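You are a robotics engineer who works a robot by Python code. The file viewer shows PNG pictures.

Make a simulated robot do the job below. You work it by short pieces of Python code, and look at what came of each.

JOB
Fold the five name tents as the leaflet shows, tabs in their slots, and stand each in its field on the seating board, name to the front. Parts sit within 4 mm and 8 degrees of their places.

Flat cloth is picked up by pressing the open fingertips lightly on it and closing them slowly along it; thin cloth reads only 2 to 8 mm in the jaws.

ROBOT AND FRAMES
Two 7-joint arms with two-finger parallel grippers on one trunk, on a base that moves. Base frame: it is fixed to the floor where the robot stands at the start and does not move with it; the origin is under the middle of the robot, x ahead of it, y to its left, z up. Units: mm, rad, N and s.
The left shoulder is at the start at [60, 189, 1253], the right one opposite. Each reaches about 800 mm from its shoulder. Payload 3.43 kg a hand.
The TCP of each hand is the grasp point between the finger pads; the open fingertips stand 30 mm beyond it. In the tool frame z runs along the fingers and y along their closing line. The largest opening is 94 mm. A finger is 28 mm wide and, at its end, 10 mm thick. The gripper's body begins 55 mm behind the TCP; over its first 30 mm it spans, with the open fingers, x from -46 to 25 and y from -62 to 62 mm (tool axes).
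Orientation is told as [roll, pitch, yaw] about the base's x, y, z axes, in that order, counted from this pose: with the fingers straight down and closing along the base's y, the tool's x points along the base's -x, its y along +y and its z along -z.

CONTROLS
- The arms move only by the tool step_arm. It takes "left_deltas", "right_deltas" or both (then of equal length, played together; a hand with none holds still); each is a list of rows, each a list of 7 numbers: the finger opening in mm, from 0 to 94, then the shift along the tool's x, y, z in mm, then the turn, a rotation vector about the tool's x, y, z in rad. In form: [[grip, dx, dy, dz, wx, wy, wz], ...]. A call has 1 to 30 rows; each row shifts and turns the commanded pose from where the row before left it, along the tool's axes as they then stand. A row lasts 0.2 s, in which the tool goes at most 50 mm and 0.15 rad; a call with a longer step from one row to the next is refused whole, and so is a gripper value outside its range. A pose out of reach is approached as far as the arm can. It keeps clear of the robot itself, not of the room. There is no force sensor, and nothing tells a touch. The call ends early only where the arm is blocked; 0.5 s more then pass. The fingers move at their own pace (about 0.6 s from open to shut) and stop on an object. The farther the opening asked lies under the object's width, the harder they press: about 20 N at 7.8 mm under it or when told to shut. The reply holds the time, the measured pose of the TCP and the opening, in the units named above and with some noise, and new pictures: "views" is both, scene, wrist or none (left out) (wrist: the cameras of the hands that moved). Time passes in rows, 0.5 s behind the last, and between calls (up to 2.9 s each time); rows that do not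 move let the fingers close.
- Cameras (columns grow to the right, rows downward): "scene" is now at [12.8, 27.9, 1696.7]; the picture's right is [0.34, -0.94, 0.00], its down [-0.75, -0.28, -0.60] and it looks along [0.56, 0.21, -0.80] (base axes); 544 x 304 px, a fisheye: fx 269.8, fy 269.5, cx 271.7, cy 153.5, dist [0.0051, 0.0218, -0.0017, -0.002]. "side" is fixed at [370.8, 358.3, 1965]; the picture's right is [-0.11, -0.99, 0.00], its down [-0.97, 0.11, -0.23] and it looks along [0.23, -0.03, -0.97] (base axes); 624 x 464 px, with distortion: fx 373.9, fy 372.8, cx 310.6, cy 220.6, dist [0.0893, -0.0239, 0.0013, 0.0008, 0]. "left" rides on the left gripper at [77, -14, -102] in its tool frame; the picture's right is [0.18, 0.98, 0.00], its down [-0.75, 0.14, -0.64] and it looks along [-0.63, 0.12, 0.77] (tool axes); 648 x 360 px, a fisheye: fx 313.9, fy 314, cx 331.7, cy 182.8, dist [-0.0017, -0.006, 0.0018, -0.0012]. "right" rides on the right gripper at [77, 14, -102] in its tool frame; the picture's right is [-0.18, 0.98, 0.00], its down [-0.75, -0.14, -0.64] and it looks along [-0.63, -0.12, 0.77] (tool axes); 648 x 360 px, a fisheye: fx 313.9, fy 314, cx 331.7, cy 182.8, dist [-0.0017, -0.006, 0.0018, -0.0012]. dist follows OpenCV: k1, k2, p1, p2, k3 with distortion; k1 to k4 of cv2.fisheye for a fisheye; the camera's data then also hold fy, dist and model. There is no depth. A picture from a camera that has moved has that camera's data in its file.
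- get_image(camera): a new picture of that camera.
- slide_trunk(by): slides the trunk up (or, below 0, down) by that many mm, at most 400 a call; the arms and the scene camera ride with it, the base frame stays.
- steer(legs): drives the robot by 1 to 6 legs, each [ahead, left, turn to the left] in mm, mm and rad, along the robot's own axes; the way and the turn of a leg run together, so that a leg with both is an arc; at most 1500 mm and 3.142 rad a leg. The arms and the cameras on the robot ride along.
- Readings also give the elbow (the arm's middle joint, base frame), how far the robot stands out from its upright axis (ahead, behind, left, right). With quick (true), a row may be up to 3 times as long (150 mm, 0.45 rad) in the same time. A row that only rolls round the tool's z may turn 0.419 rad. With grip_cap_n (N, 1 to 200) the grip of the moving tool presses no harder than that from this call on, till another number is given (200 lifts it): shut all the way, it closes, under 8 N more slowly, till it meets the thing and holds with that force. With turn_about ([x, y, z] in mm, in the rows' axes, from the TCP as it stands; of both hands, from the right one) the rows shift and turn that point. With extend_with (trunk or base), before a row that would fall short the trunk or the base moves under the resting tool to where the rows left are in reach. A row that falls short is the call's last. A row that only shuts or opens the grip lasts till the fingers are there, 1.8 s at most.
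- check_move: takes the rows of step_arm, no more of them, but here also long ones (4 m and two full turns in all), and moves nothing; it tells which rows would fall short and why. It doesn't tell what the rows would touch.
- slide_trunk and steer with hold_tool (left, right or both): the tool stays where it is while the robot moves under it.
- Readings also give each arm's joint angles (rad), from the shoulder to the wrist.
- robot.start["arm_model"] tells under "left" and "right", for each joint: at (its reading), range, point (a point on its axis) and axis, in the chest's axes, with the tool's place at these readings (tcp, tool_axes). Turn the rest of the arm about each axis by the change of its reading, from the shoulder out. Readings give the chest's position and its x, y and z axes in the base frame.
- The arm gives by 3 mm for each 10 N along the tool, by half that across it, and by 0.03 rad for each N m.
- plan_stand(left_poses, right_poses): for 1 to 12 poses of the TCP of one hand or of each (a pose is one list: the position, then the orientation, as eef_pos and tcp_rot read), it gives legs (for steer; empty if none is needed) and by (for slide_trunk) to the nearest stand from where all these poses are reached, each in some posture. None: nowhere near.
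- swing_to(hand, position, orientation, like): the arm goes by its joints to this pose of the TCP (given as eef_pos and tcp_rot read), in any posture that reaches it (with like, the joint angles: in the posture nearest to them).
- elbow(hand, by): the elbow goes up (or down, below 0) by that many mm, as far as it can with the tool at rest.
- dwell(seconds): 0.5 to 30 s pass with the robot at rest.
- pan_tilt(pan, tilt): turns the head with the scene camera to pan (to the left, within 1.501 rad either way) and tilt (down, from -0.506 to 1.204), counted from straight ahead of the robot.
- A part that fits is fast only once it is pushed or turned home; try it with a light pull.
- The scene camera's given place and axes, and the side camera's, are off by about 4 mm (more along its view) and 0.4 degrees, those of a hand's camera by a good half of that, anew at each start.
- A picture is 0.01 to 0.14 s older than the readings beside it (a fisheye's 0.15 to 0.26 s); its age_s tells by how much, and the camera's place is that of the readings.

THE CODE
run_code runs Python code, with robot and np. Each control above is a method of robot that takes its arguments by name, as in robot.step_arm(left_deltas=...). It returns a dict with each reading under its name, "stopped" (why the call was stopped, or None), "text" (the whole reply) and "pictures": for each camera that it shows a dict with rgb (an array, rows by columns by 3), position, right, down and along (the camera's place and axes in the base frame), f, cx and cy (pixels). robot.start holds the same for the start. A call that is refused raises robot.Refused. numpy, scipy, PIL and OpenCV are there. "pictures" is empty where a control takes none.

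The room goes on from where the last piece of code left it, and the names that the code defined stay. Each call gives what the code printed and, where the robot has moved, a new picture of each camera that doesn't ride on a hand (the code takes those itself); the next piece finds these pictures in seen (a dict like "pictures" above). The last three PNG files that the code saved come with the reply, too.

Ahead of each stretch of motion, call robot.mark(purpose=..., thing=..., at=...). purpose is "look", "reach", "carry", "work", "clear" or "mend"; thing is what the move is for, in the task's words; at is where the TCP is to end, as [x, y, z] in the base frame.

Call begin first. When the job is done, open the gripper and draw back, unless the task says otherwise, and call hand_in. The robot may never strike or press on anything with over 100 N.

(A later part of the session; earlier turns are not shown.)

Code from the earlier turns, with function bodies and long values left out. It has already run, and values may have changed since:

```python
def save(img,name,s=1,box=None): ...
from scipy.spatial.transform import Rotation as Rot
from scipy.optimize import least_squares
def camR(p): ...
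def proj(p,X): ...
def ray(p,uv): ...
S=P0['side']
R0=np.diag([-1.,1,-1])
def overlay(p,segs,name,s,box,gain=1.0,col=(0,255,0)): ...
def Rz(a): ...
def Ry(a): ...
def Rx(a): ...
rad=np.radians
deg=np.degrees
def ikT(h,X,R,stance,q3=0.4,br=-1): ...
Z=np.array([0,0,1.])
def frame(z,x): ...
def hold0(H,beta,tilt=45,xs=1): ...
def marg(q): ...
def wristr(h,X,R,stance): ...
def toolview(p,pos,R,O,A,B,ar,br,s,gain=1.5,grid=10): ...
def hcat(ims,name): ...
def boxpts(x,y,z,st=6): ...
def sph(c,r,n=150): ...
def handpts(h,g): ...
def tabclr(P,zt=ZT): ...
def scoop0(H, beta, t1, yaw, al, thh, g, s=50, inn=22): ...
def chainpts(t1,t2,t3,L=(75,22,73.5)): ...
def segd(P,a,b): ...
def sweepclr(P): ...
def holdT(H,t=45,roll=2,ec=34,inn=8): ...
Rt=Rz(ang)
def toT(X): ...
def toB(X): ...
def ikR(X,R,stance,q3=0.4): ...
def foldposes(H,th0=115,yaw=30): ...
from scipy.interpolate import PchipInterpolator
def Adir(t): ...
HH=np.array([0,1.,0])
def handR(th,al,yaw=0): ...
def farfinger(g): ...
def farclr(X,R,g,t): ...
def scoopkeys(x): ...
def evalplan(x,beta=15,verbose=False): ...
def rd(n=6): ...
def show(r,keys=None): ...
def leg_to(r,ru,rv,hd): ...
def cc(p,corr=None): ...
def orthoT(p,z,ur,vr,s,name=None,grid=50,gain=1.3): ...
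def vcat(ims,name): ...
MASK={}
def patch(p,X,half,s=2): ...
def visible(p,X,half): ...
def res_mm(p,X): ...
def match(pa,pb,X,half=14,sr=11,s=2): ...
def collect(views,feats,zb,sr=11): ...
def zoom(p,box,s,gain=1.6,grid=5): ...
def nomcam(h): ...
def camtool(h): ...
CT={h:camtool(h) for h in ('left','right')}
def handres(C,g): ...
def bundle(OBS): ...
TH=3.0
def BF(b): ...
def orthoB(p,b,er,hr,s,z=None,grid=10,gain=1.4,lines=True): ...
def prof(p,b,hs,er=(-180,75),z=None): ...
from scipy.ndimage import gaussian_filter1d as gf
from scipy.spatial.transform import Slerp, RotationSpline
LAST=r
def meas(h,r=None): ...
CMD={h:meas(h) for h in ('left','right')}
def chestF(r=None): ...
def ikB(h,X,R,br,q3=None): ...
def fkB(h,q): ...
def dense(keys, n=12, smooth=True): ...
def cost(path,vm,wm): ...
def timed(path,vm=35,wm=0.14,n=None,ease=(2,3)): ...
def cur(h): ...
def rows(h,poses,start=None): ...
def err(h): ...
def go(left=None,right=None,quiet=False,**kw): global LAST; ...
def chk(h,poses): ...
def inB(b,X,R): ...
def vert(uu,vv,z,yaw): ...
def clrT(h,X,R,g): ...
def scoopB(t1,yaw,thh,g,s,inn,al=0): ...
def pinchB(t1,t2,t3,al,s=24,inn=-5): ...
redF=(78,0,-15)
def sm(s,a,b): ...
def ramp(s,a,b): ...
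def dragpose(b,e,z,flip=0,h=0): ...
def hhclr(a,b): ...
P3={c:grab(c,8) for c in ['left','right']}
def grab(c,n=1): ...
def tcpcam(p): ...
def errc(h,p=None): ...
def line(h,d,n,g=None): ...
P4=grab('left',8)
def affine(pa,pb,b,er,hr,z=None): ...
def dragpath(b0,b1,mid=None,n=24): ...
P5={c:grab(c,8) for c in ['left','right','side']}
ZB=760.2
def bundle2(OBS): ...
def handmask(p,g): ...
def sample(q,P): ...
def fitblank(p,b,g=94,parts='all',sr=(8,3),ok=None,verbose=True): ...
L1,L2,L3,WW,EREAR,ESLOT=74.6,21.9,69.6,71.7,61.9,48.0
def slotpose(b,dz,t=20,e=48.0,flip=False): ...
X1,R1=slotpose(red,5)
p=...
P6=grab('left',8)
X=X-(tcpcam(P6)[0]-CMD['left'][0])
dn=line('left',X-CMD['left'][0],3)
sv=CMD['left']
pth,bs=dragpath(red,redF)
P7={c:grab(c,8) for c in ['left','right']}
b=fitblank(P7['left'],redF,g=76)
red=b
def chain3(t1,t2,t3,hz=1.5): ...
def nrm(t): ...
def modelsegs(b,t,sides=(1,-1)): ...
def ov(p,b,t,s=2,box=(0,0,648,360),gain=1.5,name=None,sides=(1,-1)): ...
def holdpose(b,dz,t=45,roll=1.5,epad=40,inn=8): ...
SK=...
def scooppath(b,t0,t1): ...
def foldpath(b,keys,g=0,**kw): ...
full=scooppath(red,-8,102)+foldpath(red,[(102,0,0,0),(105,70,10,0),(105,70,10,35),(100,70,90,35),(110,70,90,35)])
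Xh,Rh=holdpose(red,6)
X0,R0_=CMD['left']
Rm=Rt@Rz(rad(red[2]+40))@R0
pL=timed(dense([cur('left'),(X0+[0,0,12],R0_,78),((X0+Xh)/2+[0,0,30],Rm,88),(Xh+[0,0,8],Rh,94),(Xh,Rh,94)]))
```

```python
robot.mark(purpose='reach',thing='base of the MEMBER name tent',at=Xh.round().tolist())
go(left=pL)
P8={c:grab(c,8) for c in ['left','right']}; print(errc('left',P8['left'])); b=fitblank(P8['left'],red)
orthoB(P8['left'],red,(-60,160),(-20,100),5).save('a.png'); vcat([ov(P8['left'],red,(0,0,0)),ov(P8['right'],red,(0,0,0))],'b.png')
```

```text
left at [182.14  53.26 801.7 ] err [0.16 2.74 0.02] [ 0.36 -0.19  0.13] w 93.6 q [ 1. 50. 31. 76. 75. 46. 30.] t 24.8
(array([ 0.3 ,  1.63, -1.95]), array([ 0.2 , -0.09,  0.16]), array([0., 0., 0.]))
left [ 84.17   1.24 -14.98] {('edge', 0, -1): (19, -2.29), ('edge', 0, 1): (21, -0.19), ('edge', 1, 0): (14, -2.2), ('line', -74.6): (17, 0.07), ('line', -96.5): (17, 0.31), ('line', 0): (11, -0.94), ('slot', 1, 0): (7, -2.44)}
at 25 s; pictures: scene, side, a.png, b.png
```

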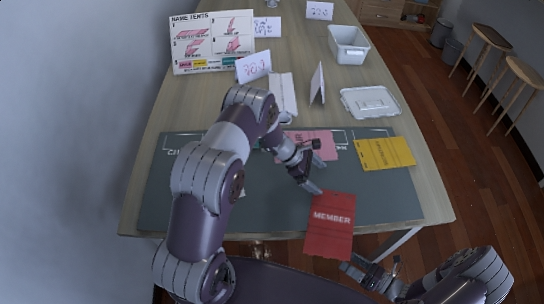

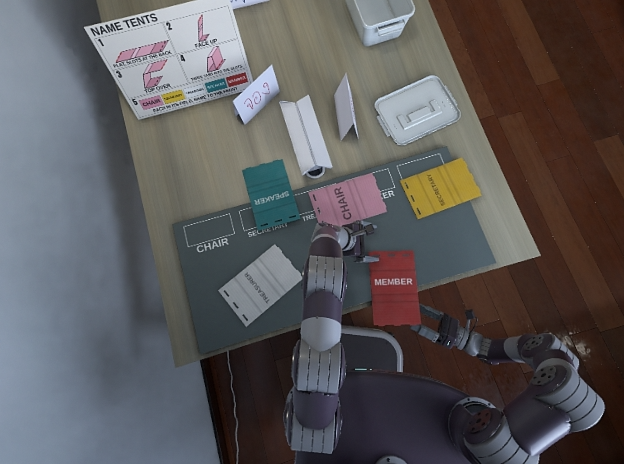

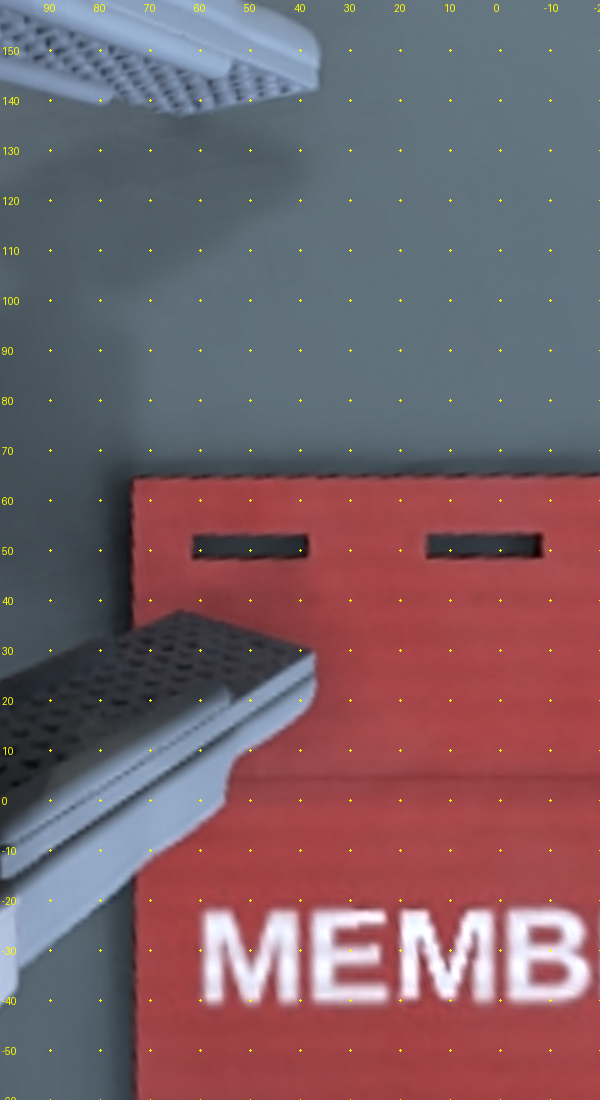

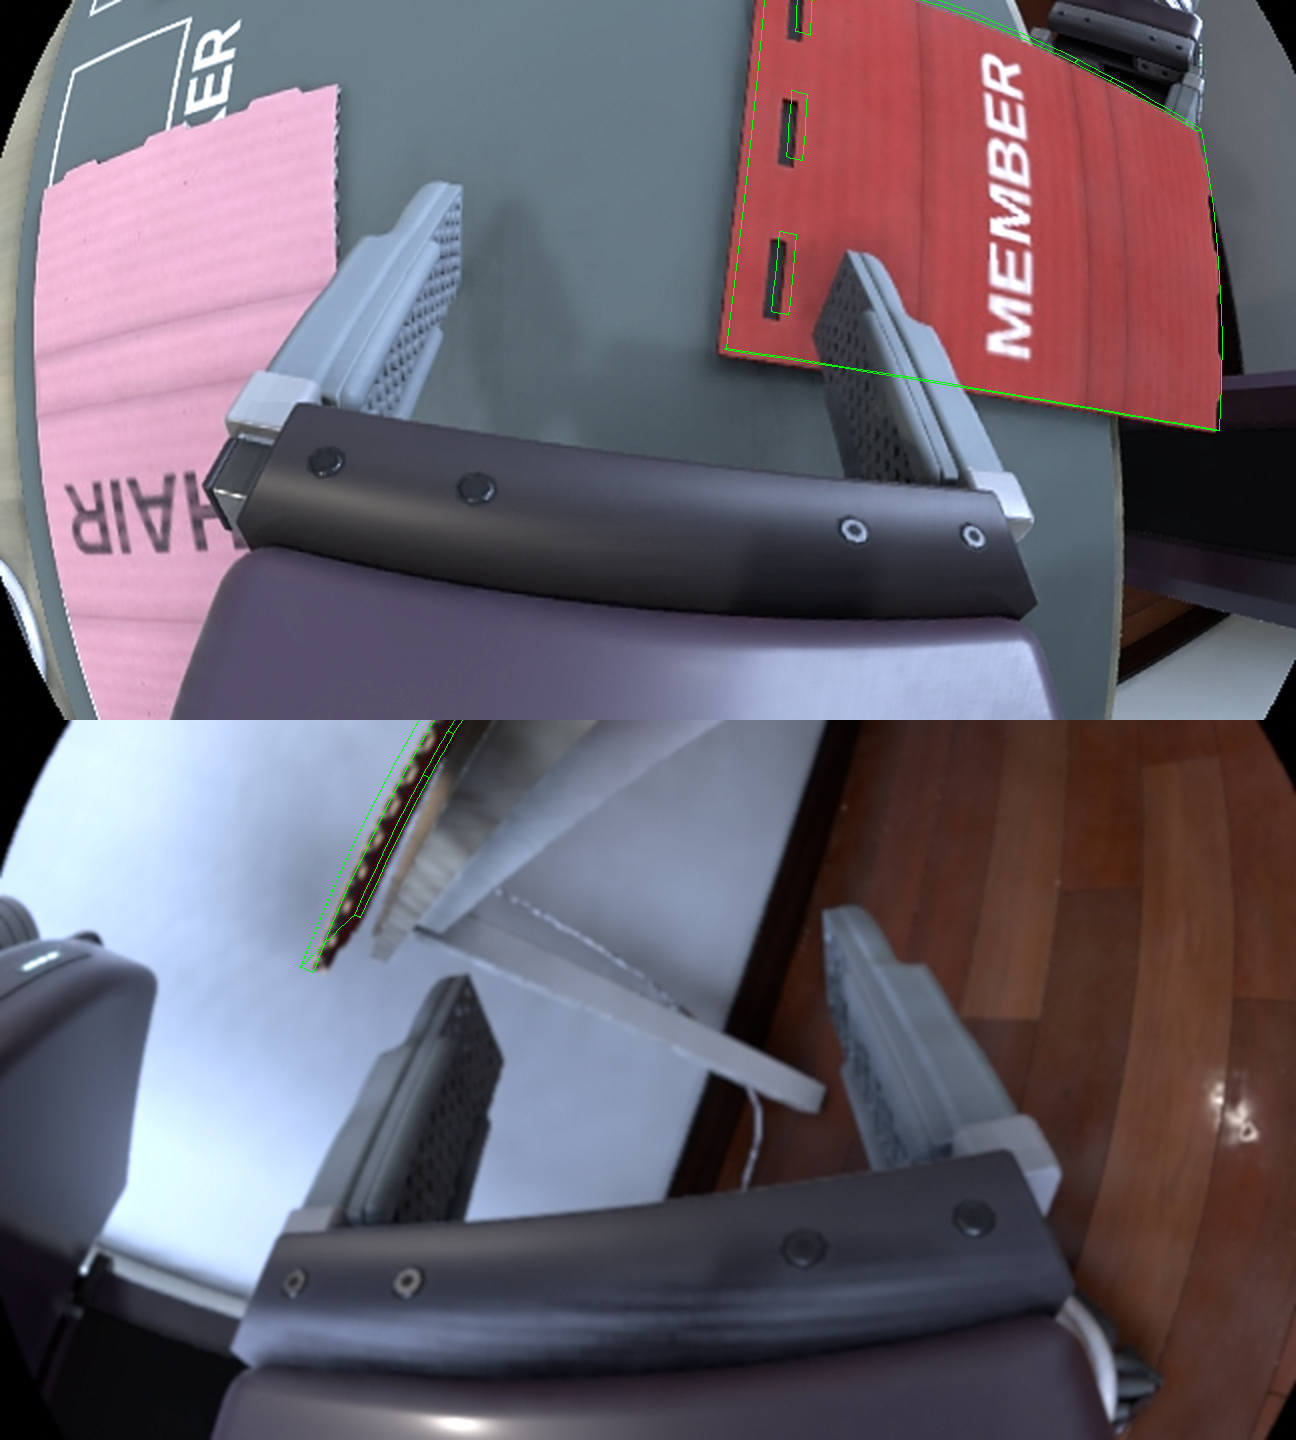

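```python
def BF(b): return toB([b[0],b[1],ZB+(b[3] if len(b)>3 else 0)]),Rt@Rz(rad(b[2]))
def fitblank(p,b,g=94,parts='all',sr=(8,3,2.5),ok=None,verbose=True,fz=True):
    q=cc(p); M=handmask(p,g) if p['cam'] in MASK else np.ones(p['rgb'].shape[:2],np.uint8); b=np.array(list(b)+[0]*(4-len(b)),float)
    F=[]
    es=np.arange(4,60,5) if parts=='base' else np.arange(-155,60,7)
    for e in es: F+=[('edge',e,WW,0,1),('edge',e,-WW,0,-1)]
    for h in np.arange(-64,65,8):
        F.append(('edge',EREAR,h,1,0))
        if parts!='base': F+=[('line',e,h,1,0) for e in (0,-L1,-L1-L2)]
    for h0 in (-47.7,0,47.7):
        for h in (-7,0,7): F.append(('slot',ESLOT,h0+h,1,0))
        F+=[('send',ESLOT,h0-11.9,0,1),('send',ESLOT,h0+11.9,0,-1)]*2
    if ok: F=[f for f in F if ok(f)]
    for w in sr:
        O,Rb=BF(b); A=[];y=[];kinds=[]; t=np.arange(-w-3,w+3.01,.25); cb=Rb.T@(q['position']-O)
        for k,e,h,ne,nh in F:
            n=np.array([ne,nh,0.]); tg=np.array([-nh,ne,0.]); wd=np.arange(-2.5,2.6,1) if k!='send' else np.array([-1,0,1.])
            P=O+(np.array([e,h,TH])+t[:,None,None]*n+wd[None,:,None]*tg)@Rb.T
            c,uv=sample(q,P); iu=uv.round().astype(int)
            if iu.min()<0 or iu[...,0].max()>=M.shape[1] or iu[...,1].max()>=M.shape[0] or not M[iu[...,1],iu[...,0]].all(): continue
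            c=c.mean(1); ins=(np.abs(t)<=w)
            if k in('edge','send'):
                ci,co=c[:8].mean(0),c[-8:].mean(0)
                if np.linalg.norm(ci-co)<25: continue
                dv=ci/np.linalg.norm(ci) if np.ptp(ci)<0.25*ci.max() else (ci-ci.mean())/np.linalg.norm(ci-ci.mean())
                gr=-np.gradient(gf(c@dv,2))
            elif k=='line': v=c.sum(1); gr=gf(v,8)-gf(v,2.5)
            else: v=c@(c[:4].mean(0)); gr=-np.convolve(np.pad(v,10,mode='edge'),np.ones(21),'valid')
            i=np.argmax(np.where(ins,gr,-1e18))
            if not ins[i-1] or not ins[i+1]: continue
            A.append([ne,nh,rad(1)*(-h*ne+e*nh),((e-cb[0])*ne+(h-cb[1])*nh)/(cb[2]-TH)]); y.append(t[i]); kinds.append((k,ne,nh) if k!='line' else (k,e))
        A=np.array(A);y=np.array(y); s=least_squares(lambda d:np.r_[A@d-y,d*[.02,.02,.02,.05 if fz else 30]],np.zeros(4),loss='soft_l1',f_scale=0.4)
        d=s.x; b[:2]+=(Rz(rad(b[2]))@[d[0],d[1],0])[:2]; b[2]+=d[2]; b[3]+=d[3]
    rs=y-A@d
    if verbose: print(p['cam'],b.round(2),{k:(sum(1 for j in kinds if j==k),round(float(np.median([r for r,j in zip(rs,kinds) if j==k])),2)) for k in sorted(set(kinds),key=str)})
    return tuple(b)
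bL=fitblank(P8['left'],red); fitblank(P8['left'],red,ok=lambda f:f[1]>-20); fitblank(P7['left'],red,g=76); fitblank(P6,(128,3,-4.5),g=76); fitblank(P4,(191,16,0)); fitblank(P3['left'],(191,16,0))
sd=grab('side',8); fitblank(sd,red,fz=False); fitblank(P8['left'],(342,105,91),sr=(10,4,3))
print(tcpcam(P8['left'])[0],LAST['left_eef_pos'],fkB('left',LAST['left_joint angles'])[0])
fitblank(S,(342,105,91),sr=(10,4,3),fz=False)
```

```text
left [ 81.44   1.57 -14.86  -2.84] {('edge', 0, -1): (20, 0.01), ('edge', 0, 1): (21, -0.0), ('edge', 1, 0): (14, -0.0), ('line', -74.6): (17, 0.0), ('line', -96.5): (17, -0.01), ('line', 0): (12, 0.24), ('send', 0, -1): (6, 0.04), ('send', 0, 1): (4, 0.33), ('slot', 1, 0): (8, -0.5)}
left [ 80.91   1.3  -14.95  -4.03] {('edge', 0, 1): (3, 0.2), ('edge', 1, 0): (14, 0.06), ('line', 0): (12, 0.05), ('send', 0, -1): (6, 0.31), ('send', 0, 1): (4, 0.19), ('slot', 1, 0): (8, -0.45)}
left [ 78.46   0.87 -15.17   0.21] {('edge', 0, -1): (7, 0.19), ('edge', 0, 1): (13, 0.2), ('edge', 1, 0): (8, -0.16), ('line', 0): (12, 0.26), ('send', 0, -1): (2, 0.01), ('send', 0, 1): (2, 0.01), ('slot', 1, 0): (3, -0.53)}
left [128.71   3.61  -4.53  -0.99] {('edge', 0, -1): (8, 0.01), ('edge', 0, 1): (12, 0.02), ('edge', 1, 0): (9, 0.01), ('line', 0): (9, 0.14), ('send', 0, -1): (2, -0.06), ('send', 0, 1): (2, 0.05), ('slot', 1, 0): (3, -0.51)}
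left [191.91  16.36   0.13  -0.14] {('edge', 0, -1): (6, 0.0), ('edge', 0, 1): (10, 0.01), ('line', -74.6): (10, -0.1), ('line', 0): (11, 0.02)}
left [191.27  15.9    0.09   0.02] {('edge', 0, -1): (5, -0.24), ('edge', 0, 1): (10, -0.01), ('line', -74.6): (9, -0.01), ('line', 0): (11, 0.03), ('send', 0, -1): (6, -0.04), ('send', 0, 1): (4, 0.04)}
side [ 79.19   1.47 -14.98   0.  ] {('edge', 0, -1): (31, 0.2), ('edge', 0, 1): (27, 0.46), ('edge', 1, 0): (17, 0.75), ('line', -74.6): (17, 0.26), ('line', -96.5): (17, -0.45), ('line', 0): (17, -0.48), ('send', 0, -1): (2, 1.43), ('send', 0, 1): (4, 0.19), ('slot', 1, 0): (9, -0.01)}
left [335.84  97.27  91.45  -4.49] {('edge', 0, -1): (20, 0.01), ('edge', 0, 1): (7, 0.01), ('line', -74.6): (15, 0.28), ('line', -96.5): (17, -0.22), ('line', 0): (6, -2.46), ('slot', 1, 0): (1, 2.54)}
[557.53 154.84 799.73] [557.2, 155.9, 801.7] [556.11 153.26 802.47]
side [334.65  97.33  91.35   0.  ] {('edge', 0, -1): (21, 1.57), ('edge', 0, 1): (29, 0.46), ('line', -74.6): (17, 0.26), ('line', -96.5): (17, -0.49), ('line', 0): (7, -1.81), ('slot', 1, 0): (8, 1.94)}
at 25 s; pictures: none, as the robot has not moved
```

```python
def atpose(p,X,R):
    t=CT[p['cam']]; q=dict(p); q['position']=X+R@t['position']; q['right'],q['down'],q['along']=camR(t)@R.T; return q
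def atcmd(p): return atpose(p,*CMD[p['cam']])
bL=fitblank(atcmd(P8['left']),red)
X,R=holdpose(bL,-4); print((X-CMD['left'][0])@Rt)
robot.mark(purpose='work',thing='MEMBER name tent: face up',at=inB(red,*scoopB(102,*SK(102)))[0].round().tolist())
red=(79,1.2,-15.1,-1.5)
pL=timed(dense([cur('left'),(X,R,94)]),vm=4,ease=(0,1)); print(len(pL))
pR=timed([cur('right')]+scooppath(red,-7,45),vm=14,wm=0.1)
go(left=pL,right=[cur('right')]*2+pR)
P9={c:grab(c,6) for c in ['left','right']}; print(errc('left',P9['left']),errc('right',P9['right']))
vcat([ov(P9['left'],bL,(47,0,0)),ov(atcmd(P9['right']),red,(47,0,0))],'a.png')
```

```text
left [ 81.04   0.02 -15.04  -0.36] {('edge', 0, -1): (20, 0.01), ('edge', 0, 1): (21, -0.0), ('edge', 1, 0): (14, -0.25), ('line', -74.6): (17, 0.01), ('line', -96.5): (17, 0.01), ('line', 0): (12, 0.26), ('send', 0, -1): (6, 0.0), ('send', 0, 1): (4, 0.37), ('slot', 1, 0): (7, -0.5)}
[  2.23  -0.55 -10.36]
4
left at [184.88  50.42 794.5 ] err [0.67 0.45 3.19] [-0.1   0.66  0.21] w 93.6 q [ 1. 54. 28. 75. 75. 47. 30.] t 28.3
right at [-47.47 -65.73 836.3 ] err [0.81 0.69 1.38] [-0.11  0.15  0.13] w 83.1 q [  35.   39.   67.   81. -102.  -78. -147.] t 28.3
(array([-1.05,  1.97,  2.62]), array([-0.15,  0.74,  0.22]), array([0., 0., 0.])) (array([0.42, 0.9 , 0.18]), array([-0.03,  0.13,  0.08]), array([0., 0., 0.]))
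at 28 s; pictures: scene, side, a.png
```

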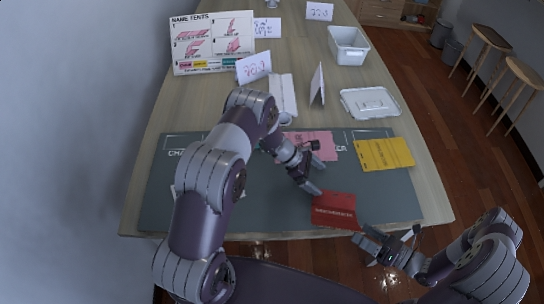

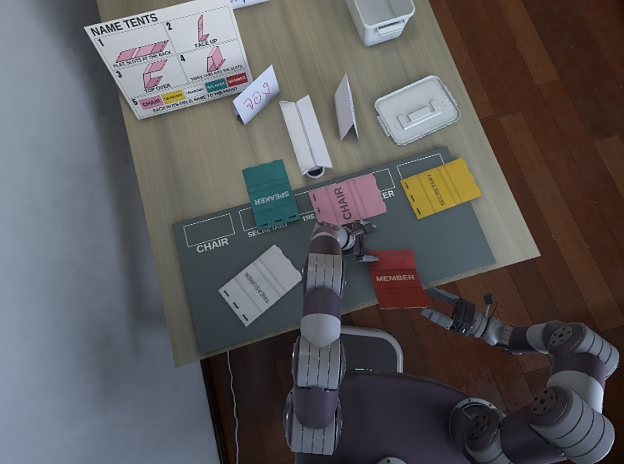

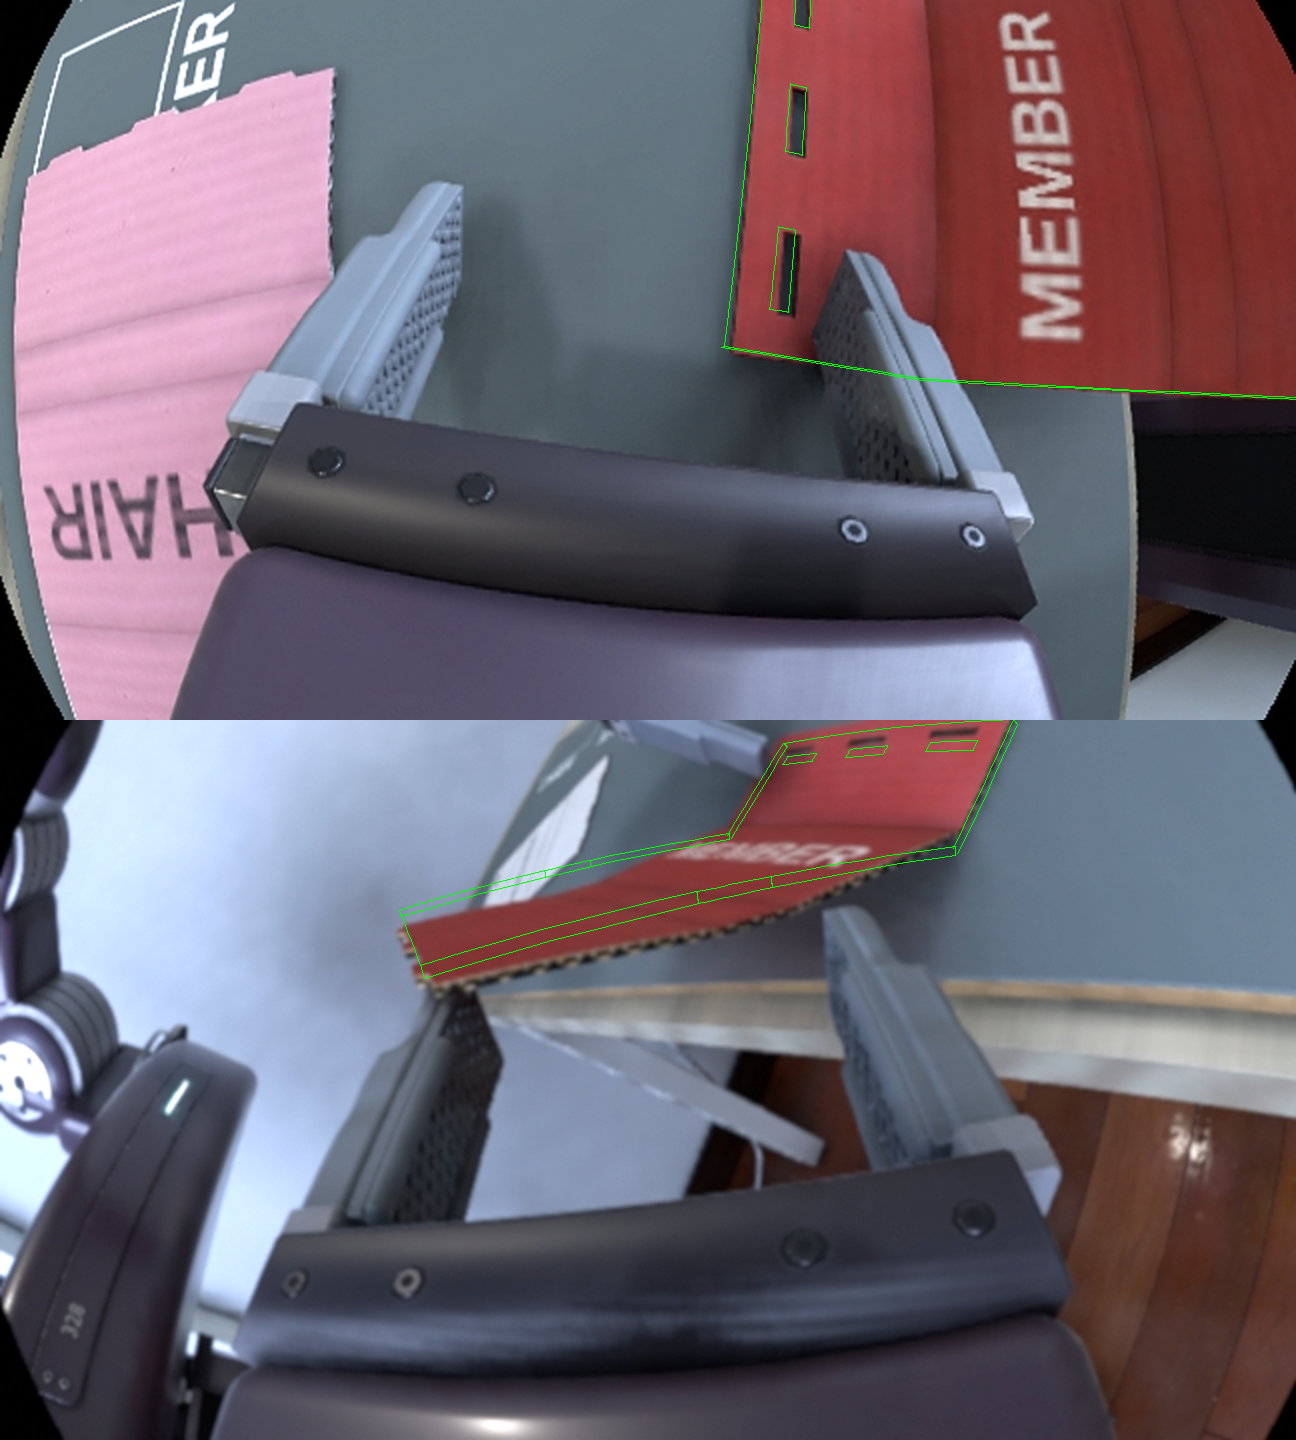

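```python
fitblank(P9['left'],bL,parts='base')
zoom(P9['right'],(180,0,540,150),4.3,1.3,10).save('a.png')
zoom(P9['left'],(340,0,648,220),4.5,1.3,10).save('b.png')
```

```text
left [ 80.89   0.38 -13.78   0.55] {('edge', 0, 1): (3, -0.04), ('edge', 1, 0): (13, 0.16), ('send', 0, -1): (6, 0.04), ('send', 0, 1): (4, 0.21), ('slot', 1, 0): (7, -0.34)}
at 28 s; pictures: a.png, b.png
```

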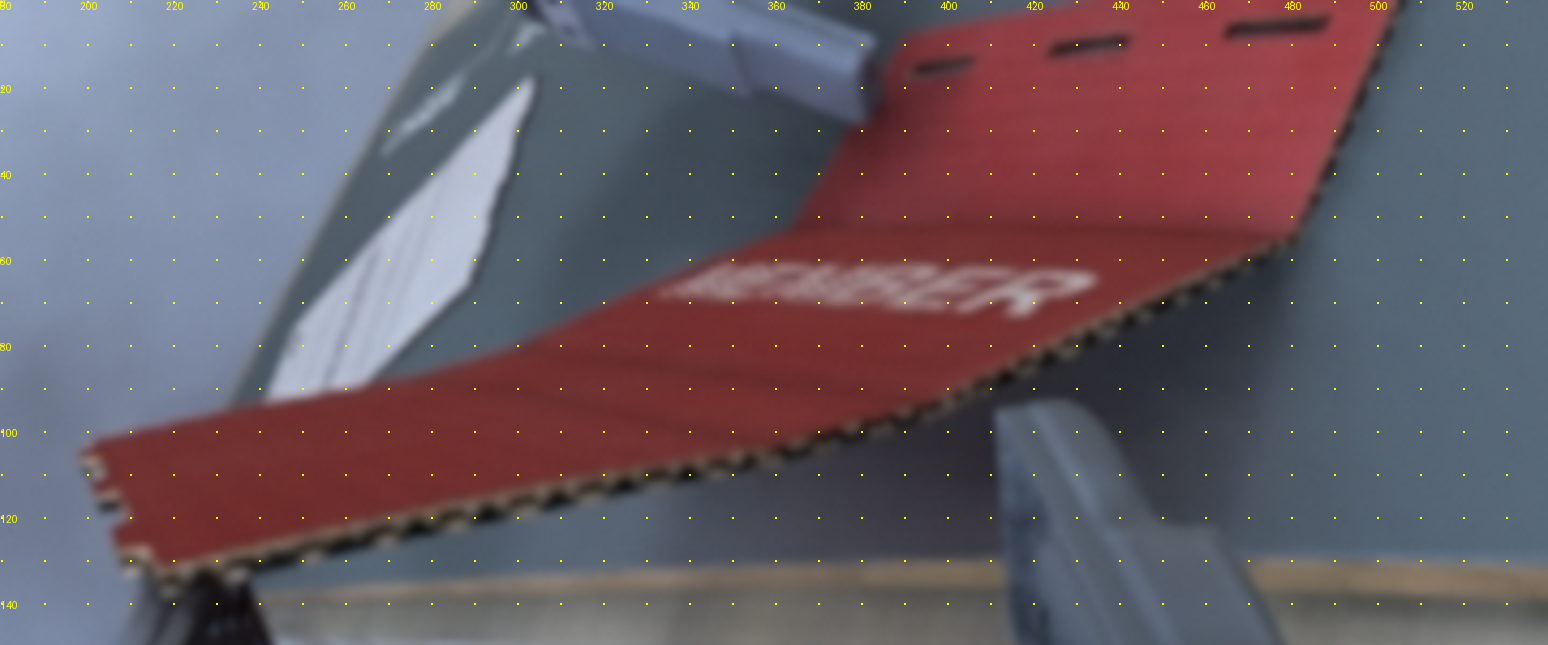

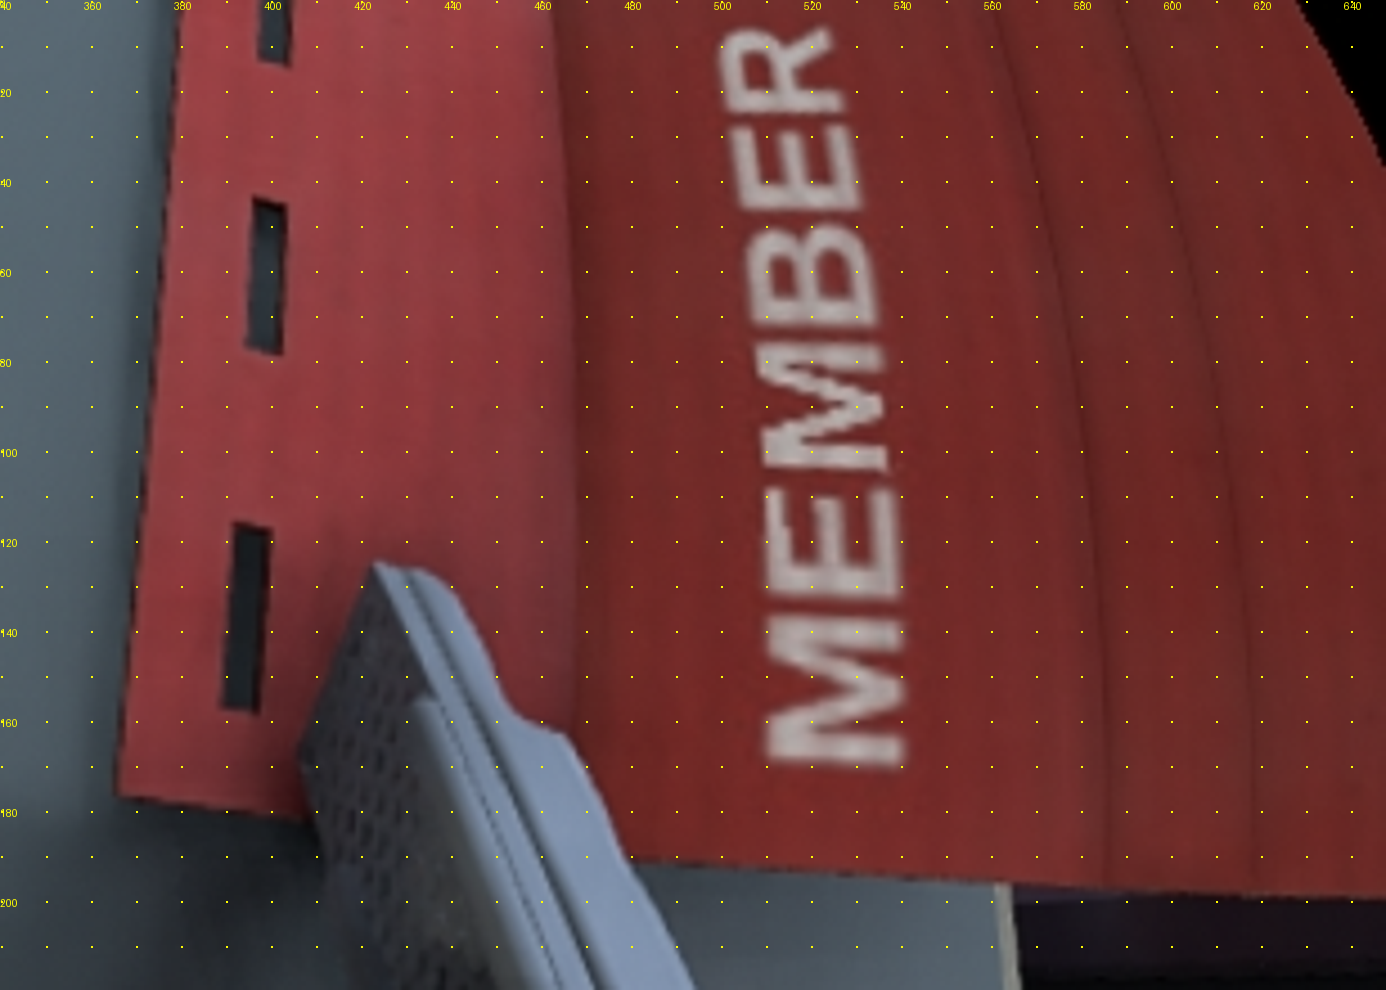

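```python
def mpt(name,t,hz=1.5):
    k,h=name; c=chain3(*t,hz); T=np.cumsum(t); hh=HH*(h*WW if abs(h)==1 else h)
    bis=lambda a,b:(nrm(a)+nrm(b))/(1+nrm(a)@nrm(b))*(TH-hz)
    if k=='rear': return hh+[EREAR,0,TH]
    if k=='rearb': return hh+[EREAR,0,0]
    if k=='slot': return hh+[ESLOT,0,TH]
    if k=='h1': return hh+c[0]+bis(0,T[0])
    if k=='h2': return hh+c[1]+bis(T[0],T[1])
    if k=='h3': return hh+c[2]+bis(T[1],T[2])
    if k=='sh': return hh+c[3]-3*Adir(T[2])+nrm(T[2])*(TH-hz)
    if k=='sho': return hh+c[3]-3*Adir(T[2])-nrm(T[2])*hz
    if k=='tab': return hh+c[3]+nrm(T[2])*(TH-hz)
def fitpts(p,pts,b,t,sd=(5,5,3,3,2,2),tsd=30):
    q=cc(p); b=list(b)+[0]*(4-len(b)); x0=np.array(b+[0,0]+list(t),float)
    def f(x):
        O,Rb=BF(x[:4]); Rb=Rb@Rx(rad(x[4]))@Ry(rad(x[5]))
        P=np.array([mpt(n,x[6:]) for n in pts])@Rb.T+O
        return np.r_[((proj(q,P)-np.array(list(pts.values())))/0.8).ravel(),(x[:6]-x0[:6])/sd,(x[6:]-x0[6:])/tsd]
    s=least_squares(f,x0,loss='soft_l1'); print('b',s.x[:4],'roll,pitch',s.x[4:6],'t',s.x[6:],'res',np.abs(s.fun[:-9]).max().round(1)); return s.x
x=fitpts(atcmd(P9['right']),{('h1',1):(364,53),('h1',-1):(480,53.5),('h2',1):(299,80.5),('h2',-1):(396,92),('h3',1):(279,86.5),('h3',-1):(359,103),('sh',1):(201,102),('sh',-1):(218,131.5),('rear',1):(390,8),('slot',47.7):(398.5,15),('slot',0):(432.5,10),('slot',-47.7):(476,5.8)},red,(35,12,7))
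sd=grab('side',8); fitblank(sd,red,parts='base',fz=False)
```

```text
b [ 81.53  -2.43 -13.77   2.06] roll,pitch [ 0.   -0.44] t [36.94  7.99  6.6 ] res 4.2
side [ 81.12  -0.09 -14.23  -1.5 ] {('edge', 0, -1): (12, -0.11), ('edge', 0, 1): (6, -0.32), ('edge', 1, 0): (17, -0.07), ('send', 0, 1): (2, 0.11), ('slot', 1, 0): (9, 0.23)}
at 28 s; pictures: none, as the robot has not moved
```

```python
red=(81.5,-0.5,-13.9,-0.5)
def scoop2(b,t0,tend=(99,7,5),gend=14):
    ks=[inB(b,*scoopB(t,*SK(t)))+(83.,) for t in np.arange(t0,71,5.)]
    ks+=[inB(b,*scoopB(87,18,116,56,47,21,-7))+(56.,), inB(b,*pinchB(*tend,0))+(gend,)]
    return dense(ks,n=8)
pth=scoop2(red,50)
pR=timed([cur('right')]+pth,vm=16,wm=0.11); print(len(pR))
go(left=line('left',[0,0,-2.5],2),right=pR)
P10={c:grab(c,6) for c in ['left','right']}; print(errc('left',P10['left']),errc('right',P10['right']))
fitblank(P10['left'],red,parts='base')
vcat([ov(P10['left'],red,(99,7,5)),ov(atcmd(P10['right']),red,(99,7,5))],'a.png')
```

```text
14
left at [185.39  50.43 794.  ] err [1.18 0.46 5.19] [-0.22  1.11  0.14] w 94.0 q [ 1. 55. 28. 75. 75. 47. 30.] t 31.6
right at [ 88.88 -80.57 880.  ] err [0.27 0.71 1.66] [0.03 0.01 0.37] w 14.6 q [  15.   64.   39.   47. -111. -102. -131.] t 31.6
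(array([1.28, 1.42, 4.07]), array([-0.27,  1.14,  0.18]), array([0., 0., 0.])) (array([0.05, 0.11, 0.68]), array([0.06, 0.12, 0.31]), array([0., 0., 0.]))
left [ 83.61  -1.   -12.91  -0.14] {('edge', 0, 1): (3, -0.04), ('edge', 1, 0): (13, 0.18), ('send', 0, -1): (6, 0.04), ('send', 0, 1): (4, 0.21), ('slot', 1, 0): (7, -0.49)}
at 32 s; pictures: scene, side, a.png
```

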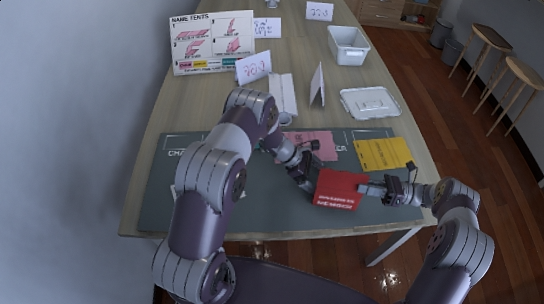

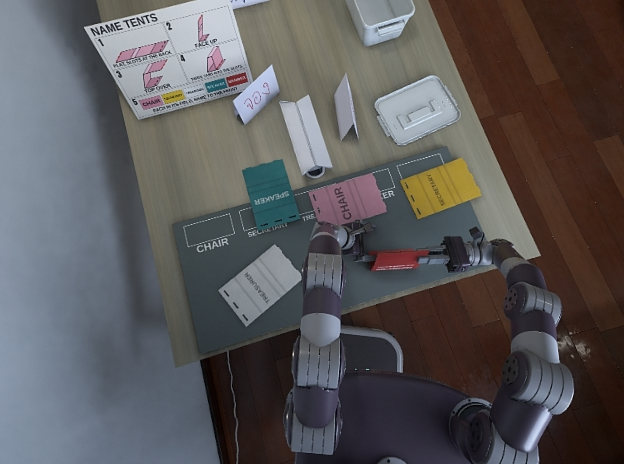

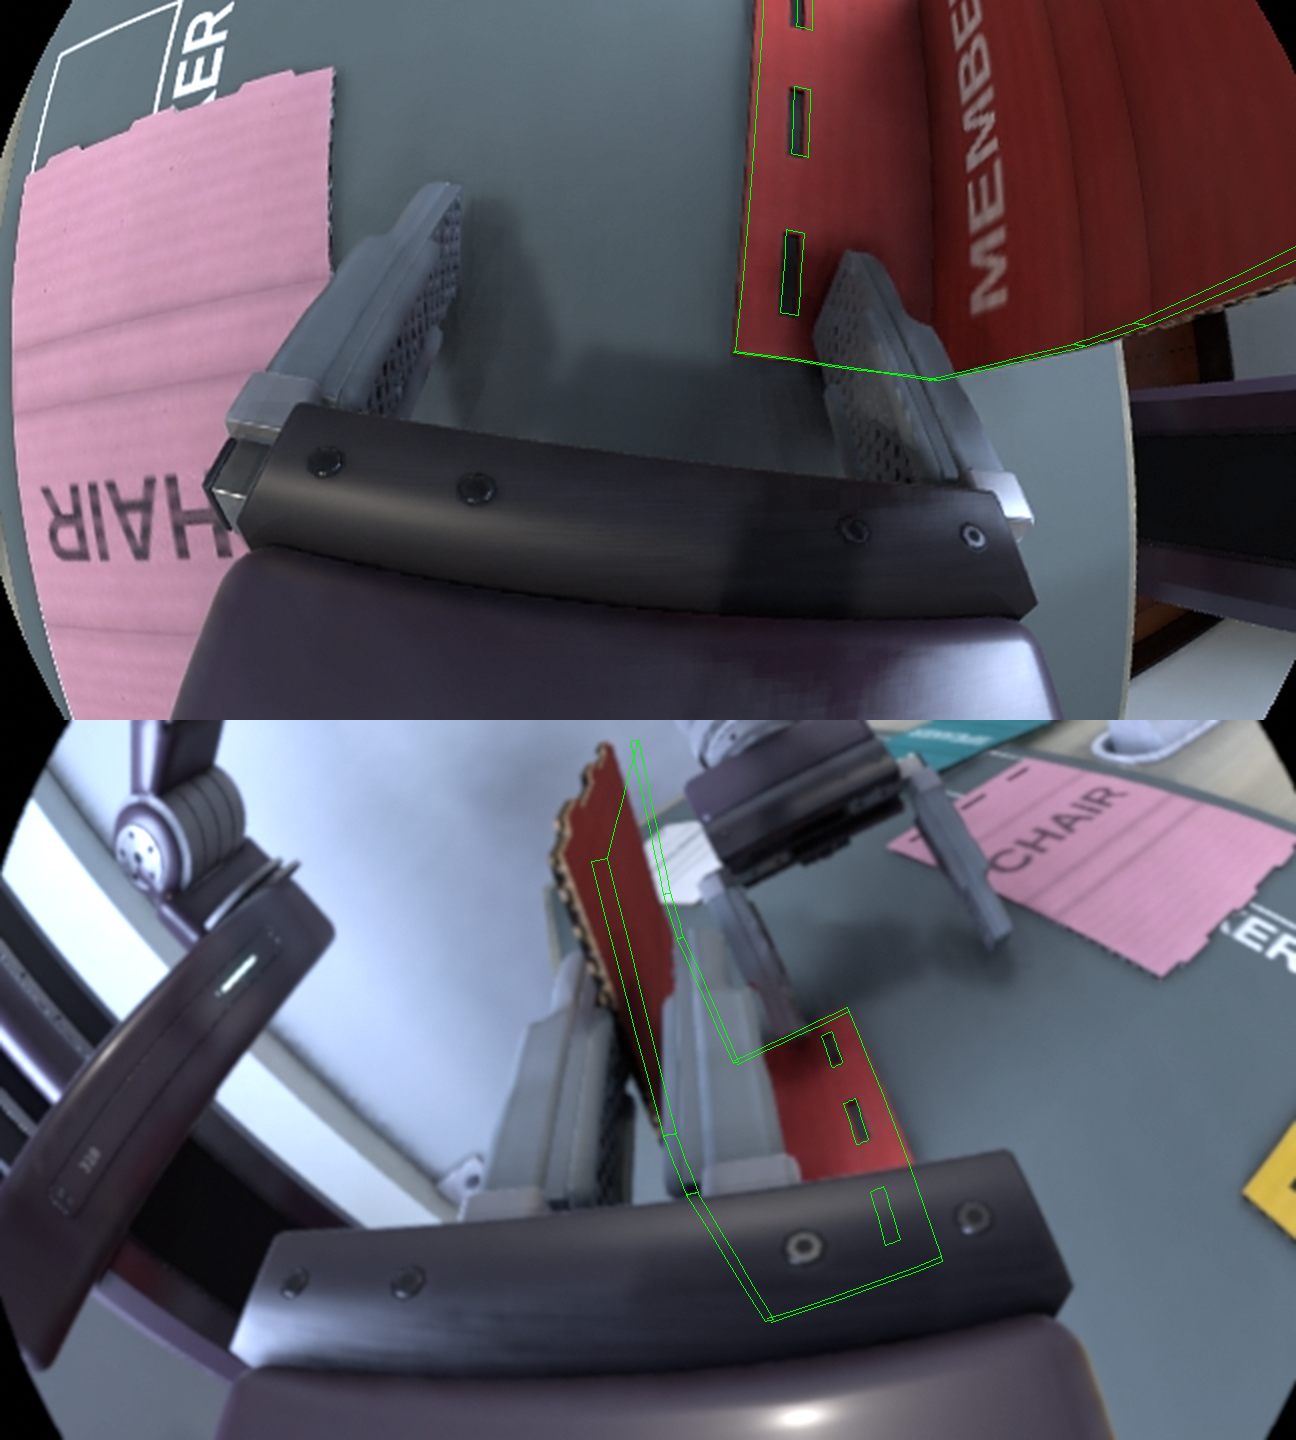

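```python
red=(83.3,-0.8,-13.0,-0.5)
X,R=inB(red,*pinchB(100,6,3,0))
go(right=[(X,R,7.),(X,R,0.)],grip_cap_n=20)
P11={c:grab(c,6) for c in ['left','right']}; print(errc('left',P11['left']),errc('right',P11['right']))
fitblank(P11['left'],red,parts='base')
vcat([ov(P11['left'],red,(100,6,3)),ov(atcmd(P11['right']),red,(100,6,3))],'a.png')
zoom(P11['right'],(250,0,490,250),4.5,1.3,10).save('b.png')
```

```text
right at [ 92.96 -81.62 878.1 ] err [ 0.8  -0.05 -0.31] [-0.03 -0.16 -0.07] w 2.2 q [  15.   65.   39.   45. -111. -102. -132.] t 32.1
(array([1.26, 1.4 , 4.06]), array([-0.24,  1.13,  0.16]), array([0., 0., 0.])) (array([-0.39, -0.42,  0.27]), array([ 0.19,  0.08, -0.11]), array([0., 0., 0.]))
left [ 83.54  -0.99 -12.91  -0.24] {('edge', 0, 1): (3, -0.05), ('edge', 1, 0): (13, 0.19), ('send', 0, -1): (6, 0.04), ('send', 0, 1): (4, 0.21), ('slot', 1, 0): (7, -0.51)}
at 32 s; pictures: scene, side, a.png, b.png
```

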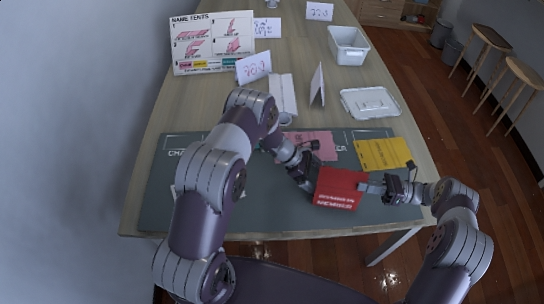

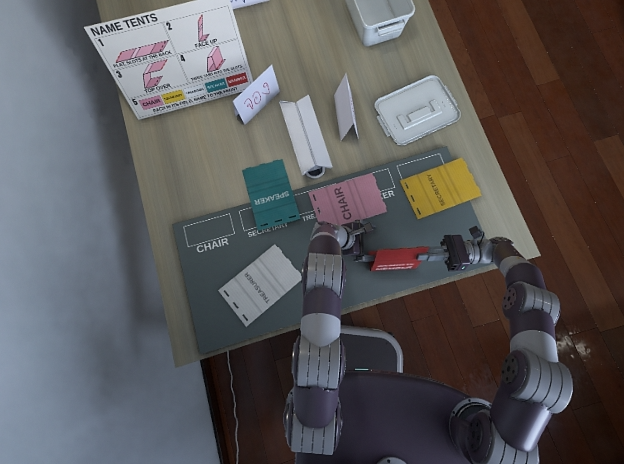

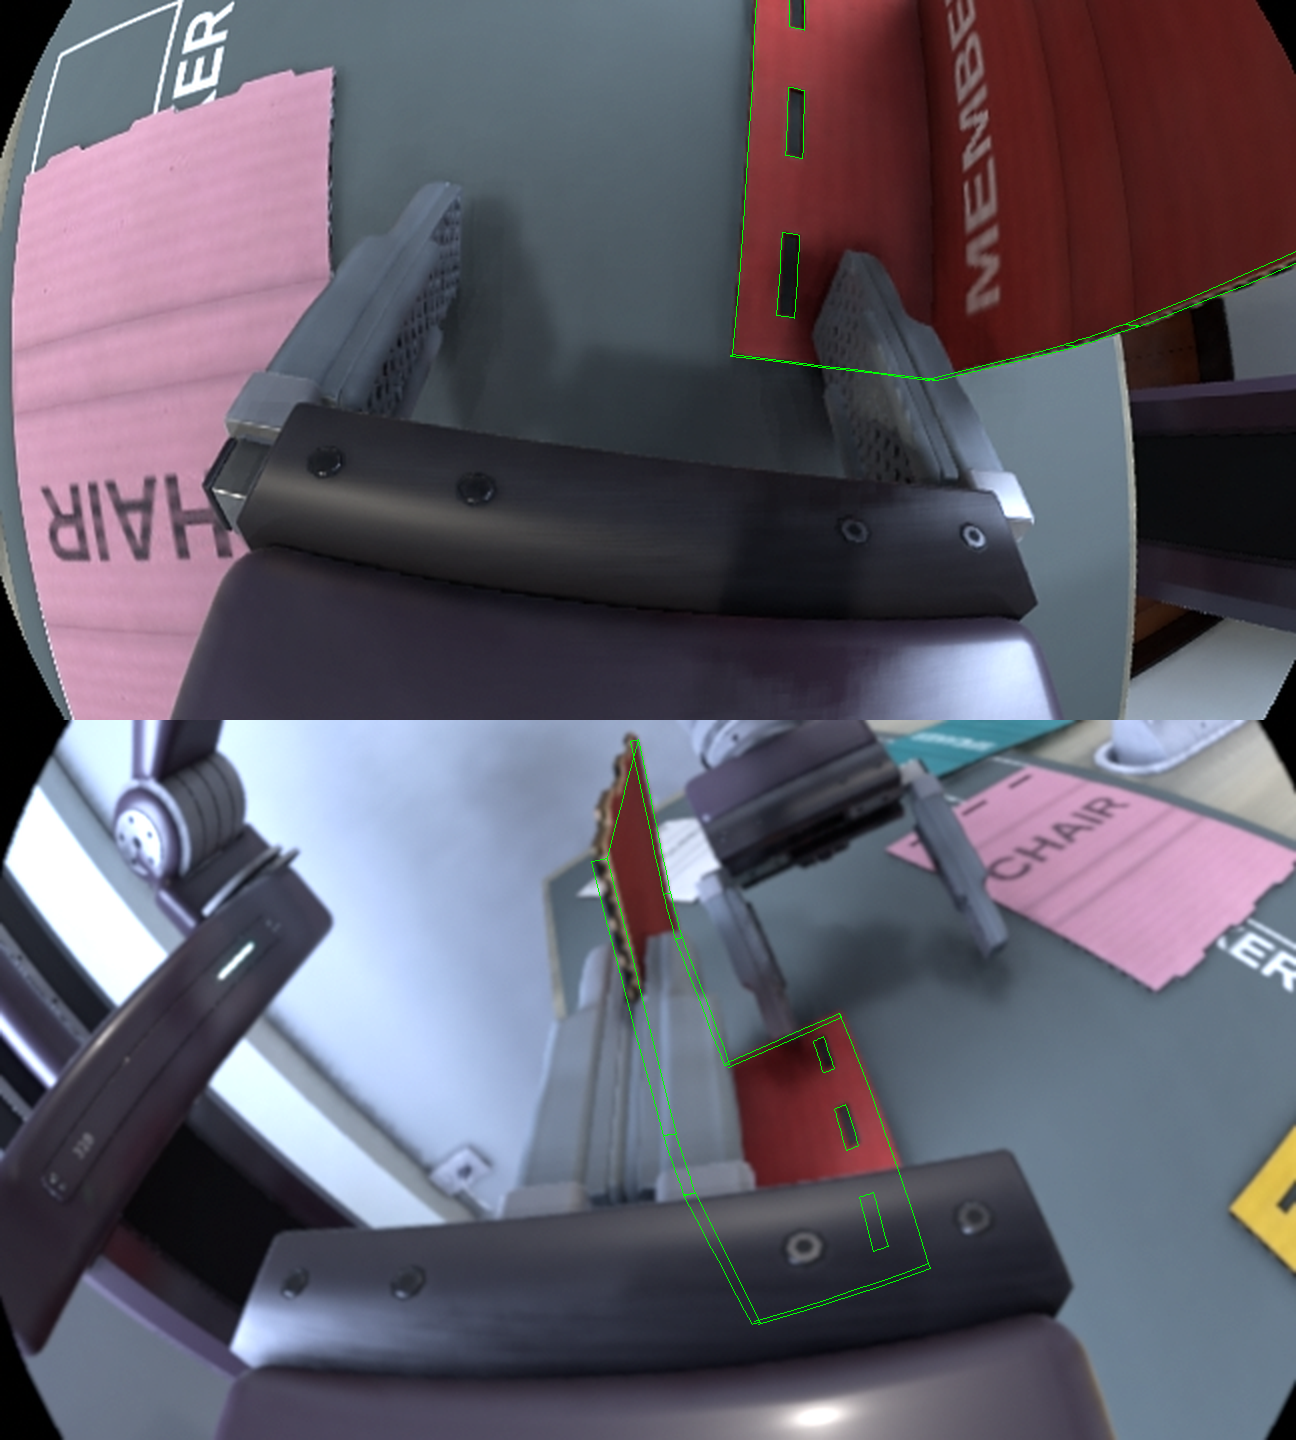

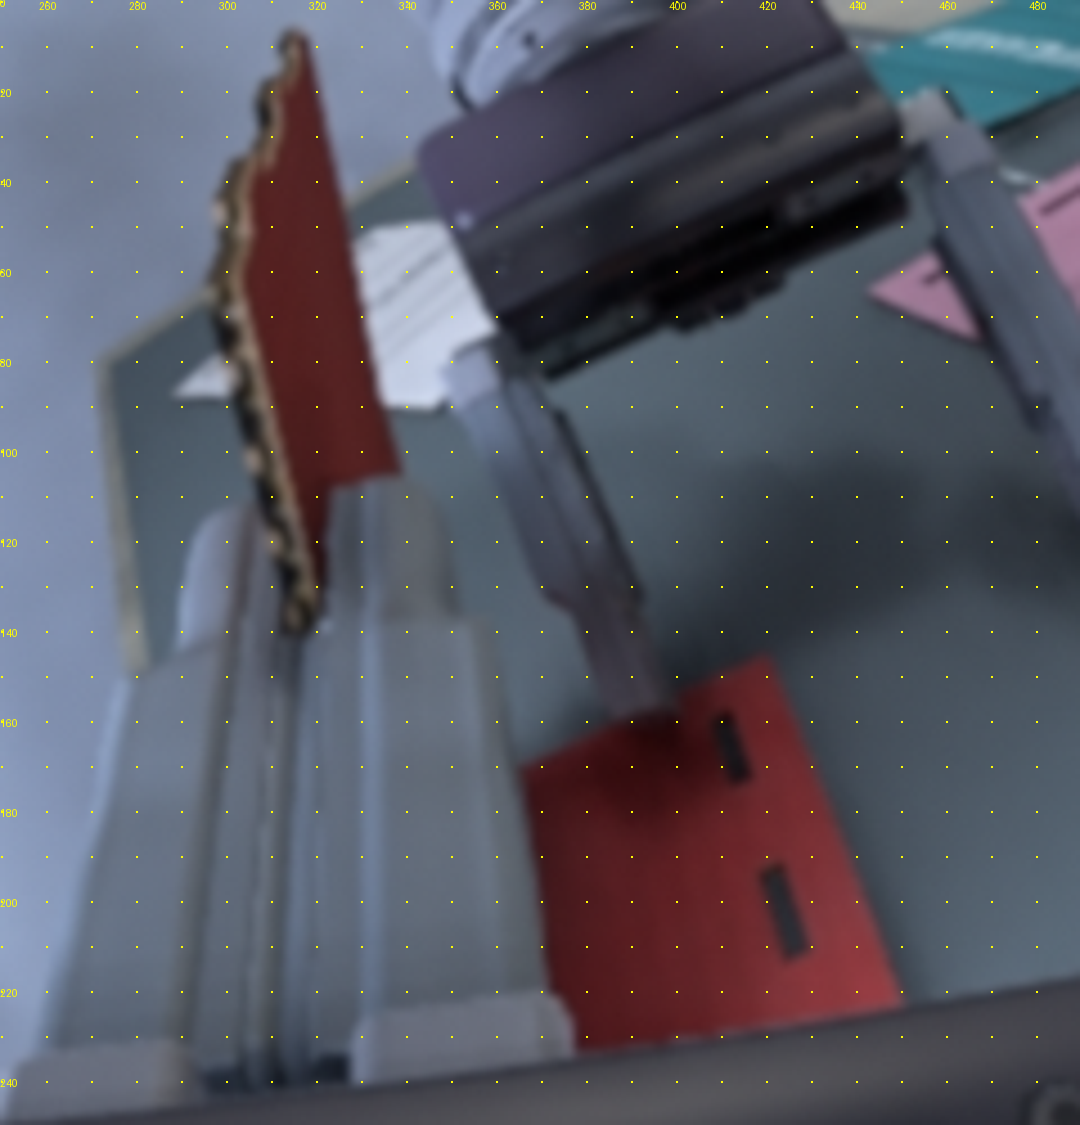

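```python
def intool(h,uv,y=0.):
    q=cc(CT[h]); d=ray(q,uv); t=(y-q['position'][1])/d[:,1]; return q['position']+d*t[:,None]
red=(83.5,-1.0,-12.95,1.5); sP=22.0
ov(atcmd(P11['right']),red,(100,6,3),4.5,(250,0,490,250),name='b.png')
robot.mark(purpose='work',thing='MEMBER name tent: top over',at=inB(red,*pinchB(106,74,10,0,s=sP))[0].round().tolist())
pth=foldpath(red,[(100,6,3,0),(108,30,6,0),(106,74,10,0)],s=sP)
print(pth[0][0]-CMD['right'][0],min(clrT('right',*k) for k in pth))
go(right=timed([cur('right')]+pth[2:],vm=14,wm=0.11))
P12={c:grab(c,6) for c in ['left','right']}; print(errc('left',P12['left']),errc('right',P12['right']))
fitblank(P12['left'],red,parts='base')
vcat([ov(P12['left'],red[:3],(106,74,10)),ov(atcmd(P12['right']),red,(106,74,10))],'a.png')
```

```text
[-0.35 -0.11  0.11] 14.308270516042398
right at [128.78 -90.29 832.  ] err [-0.02 -0.17  0.91] [-0.02 -0.14 -0.13] w 2.2 q [  13.   89.   15.   39. -108. -103.  -45.] t 35.6
(array([1.28, 1.49, 4.15]), array([-0.21,  1.11,  0.07]), array([0., 0., 0.])) (array([-0.53, -0.69, -0.82]), array([-0.02, -0.  , -0.12]), array([0., 0., 0.]))
left [ 82.73  -1.52 -12.74  -4.54] {('edge', 0, 1): (3, -0.0), ('edge', 1, 0): (1, -0.06), ('slot', 1, 0): (6, -0.02)}
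at 36 s; pictures: scene, side, b.png, a.png
```

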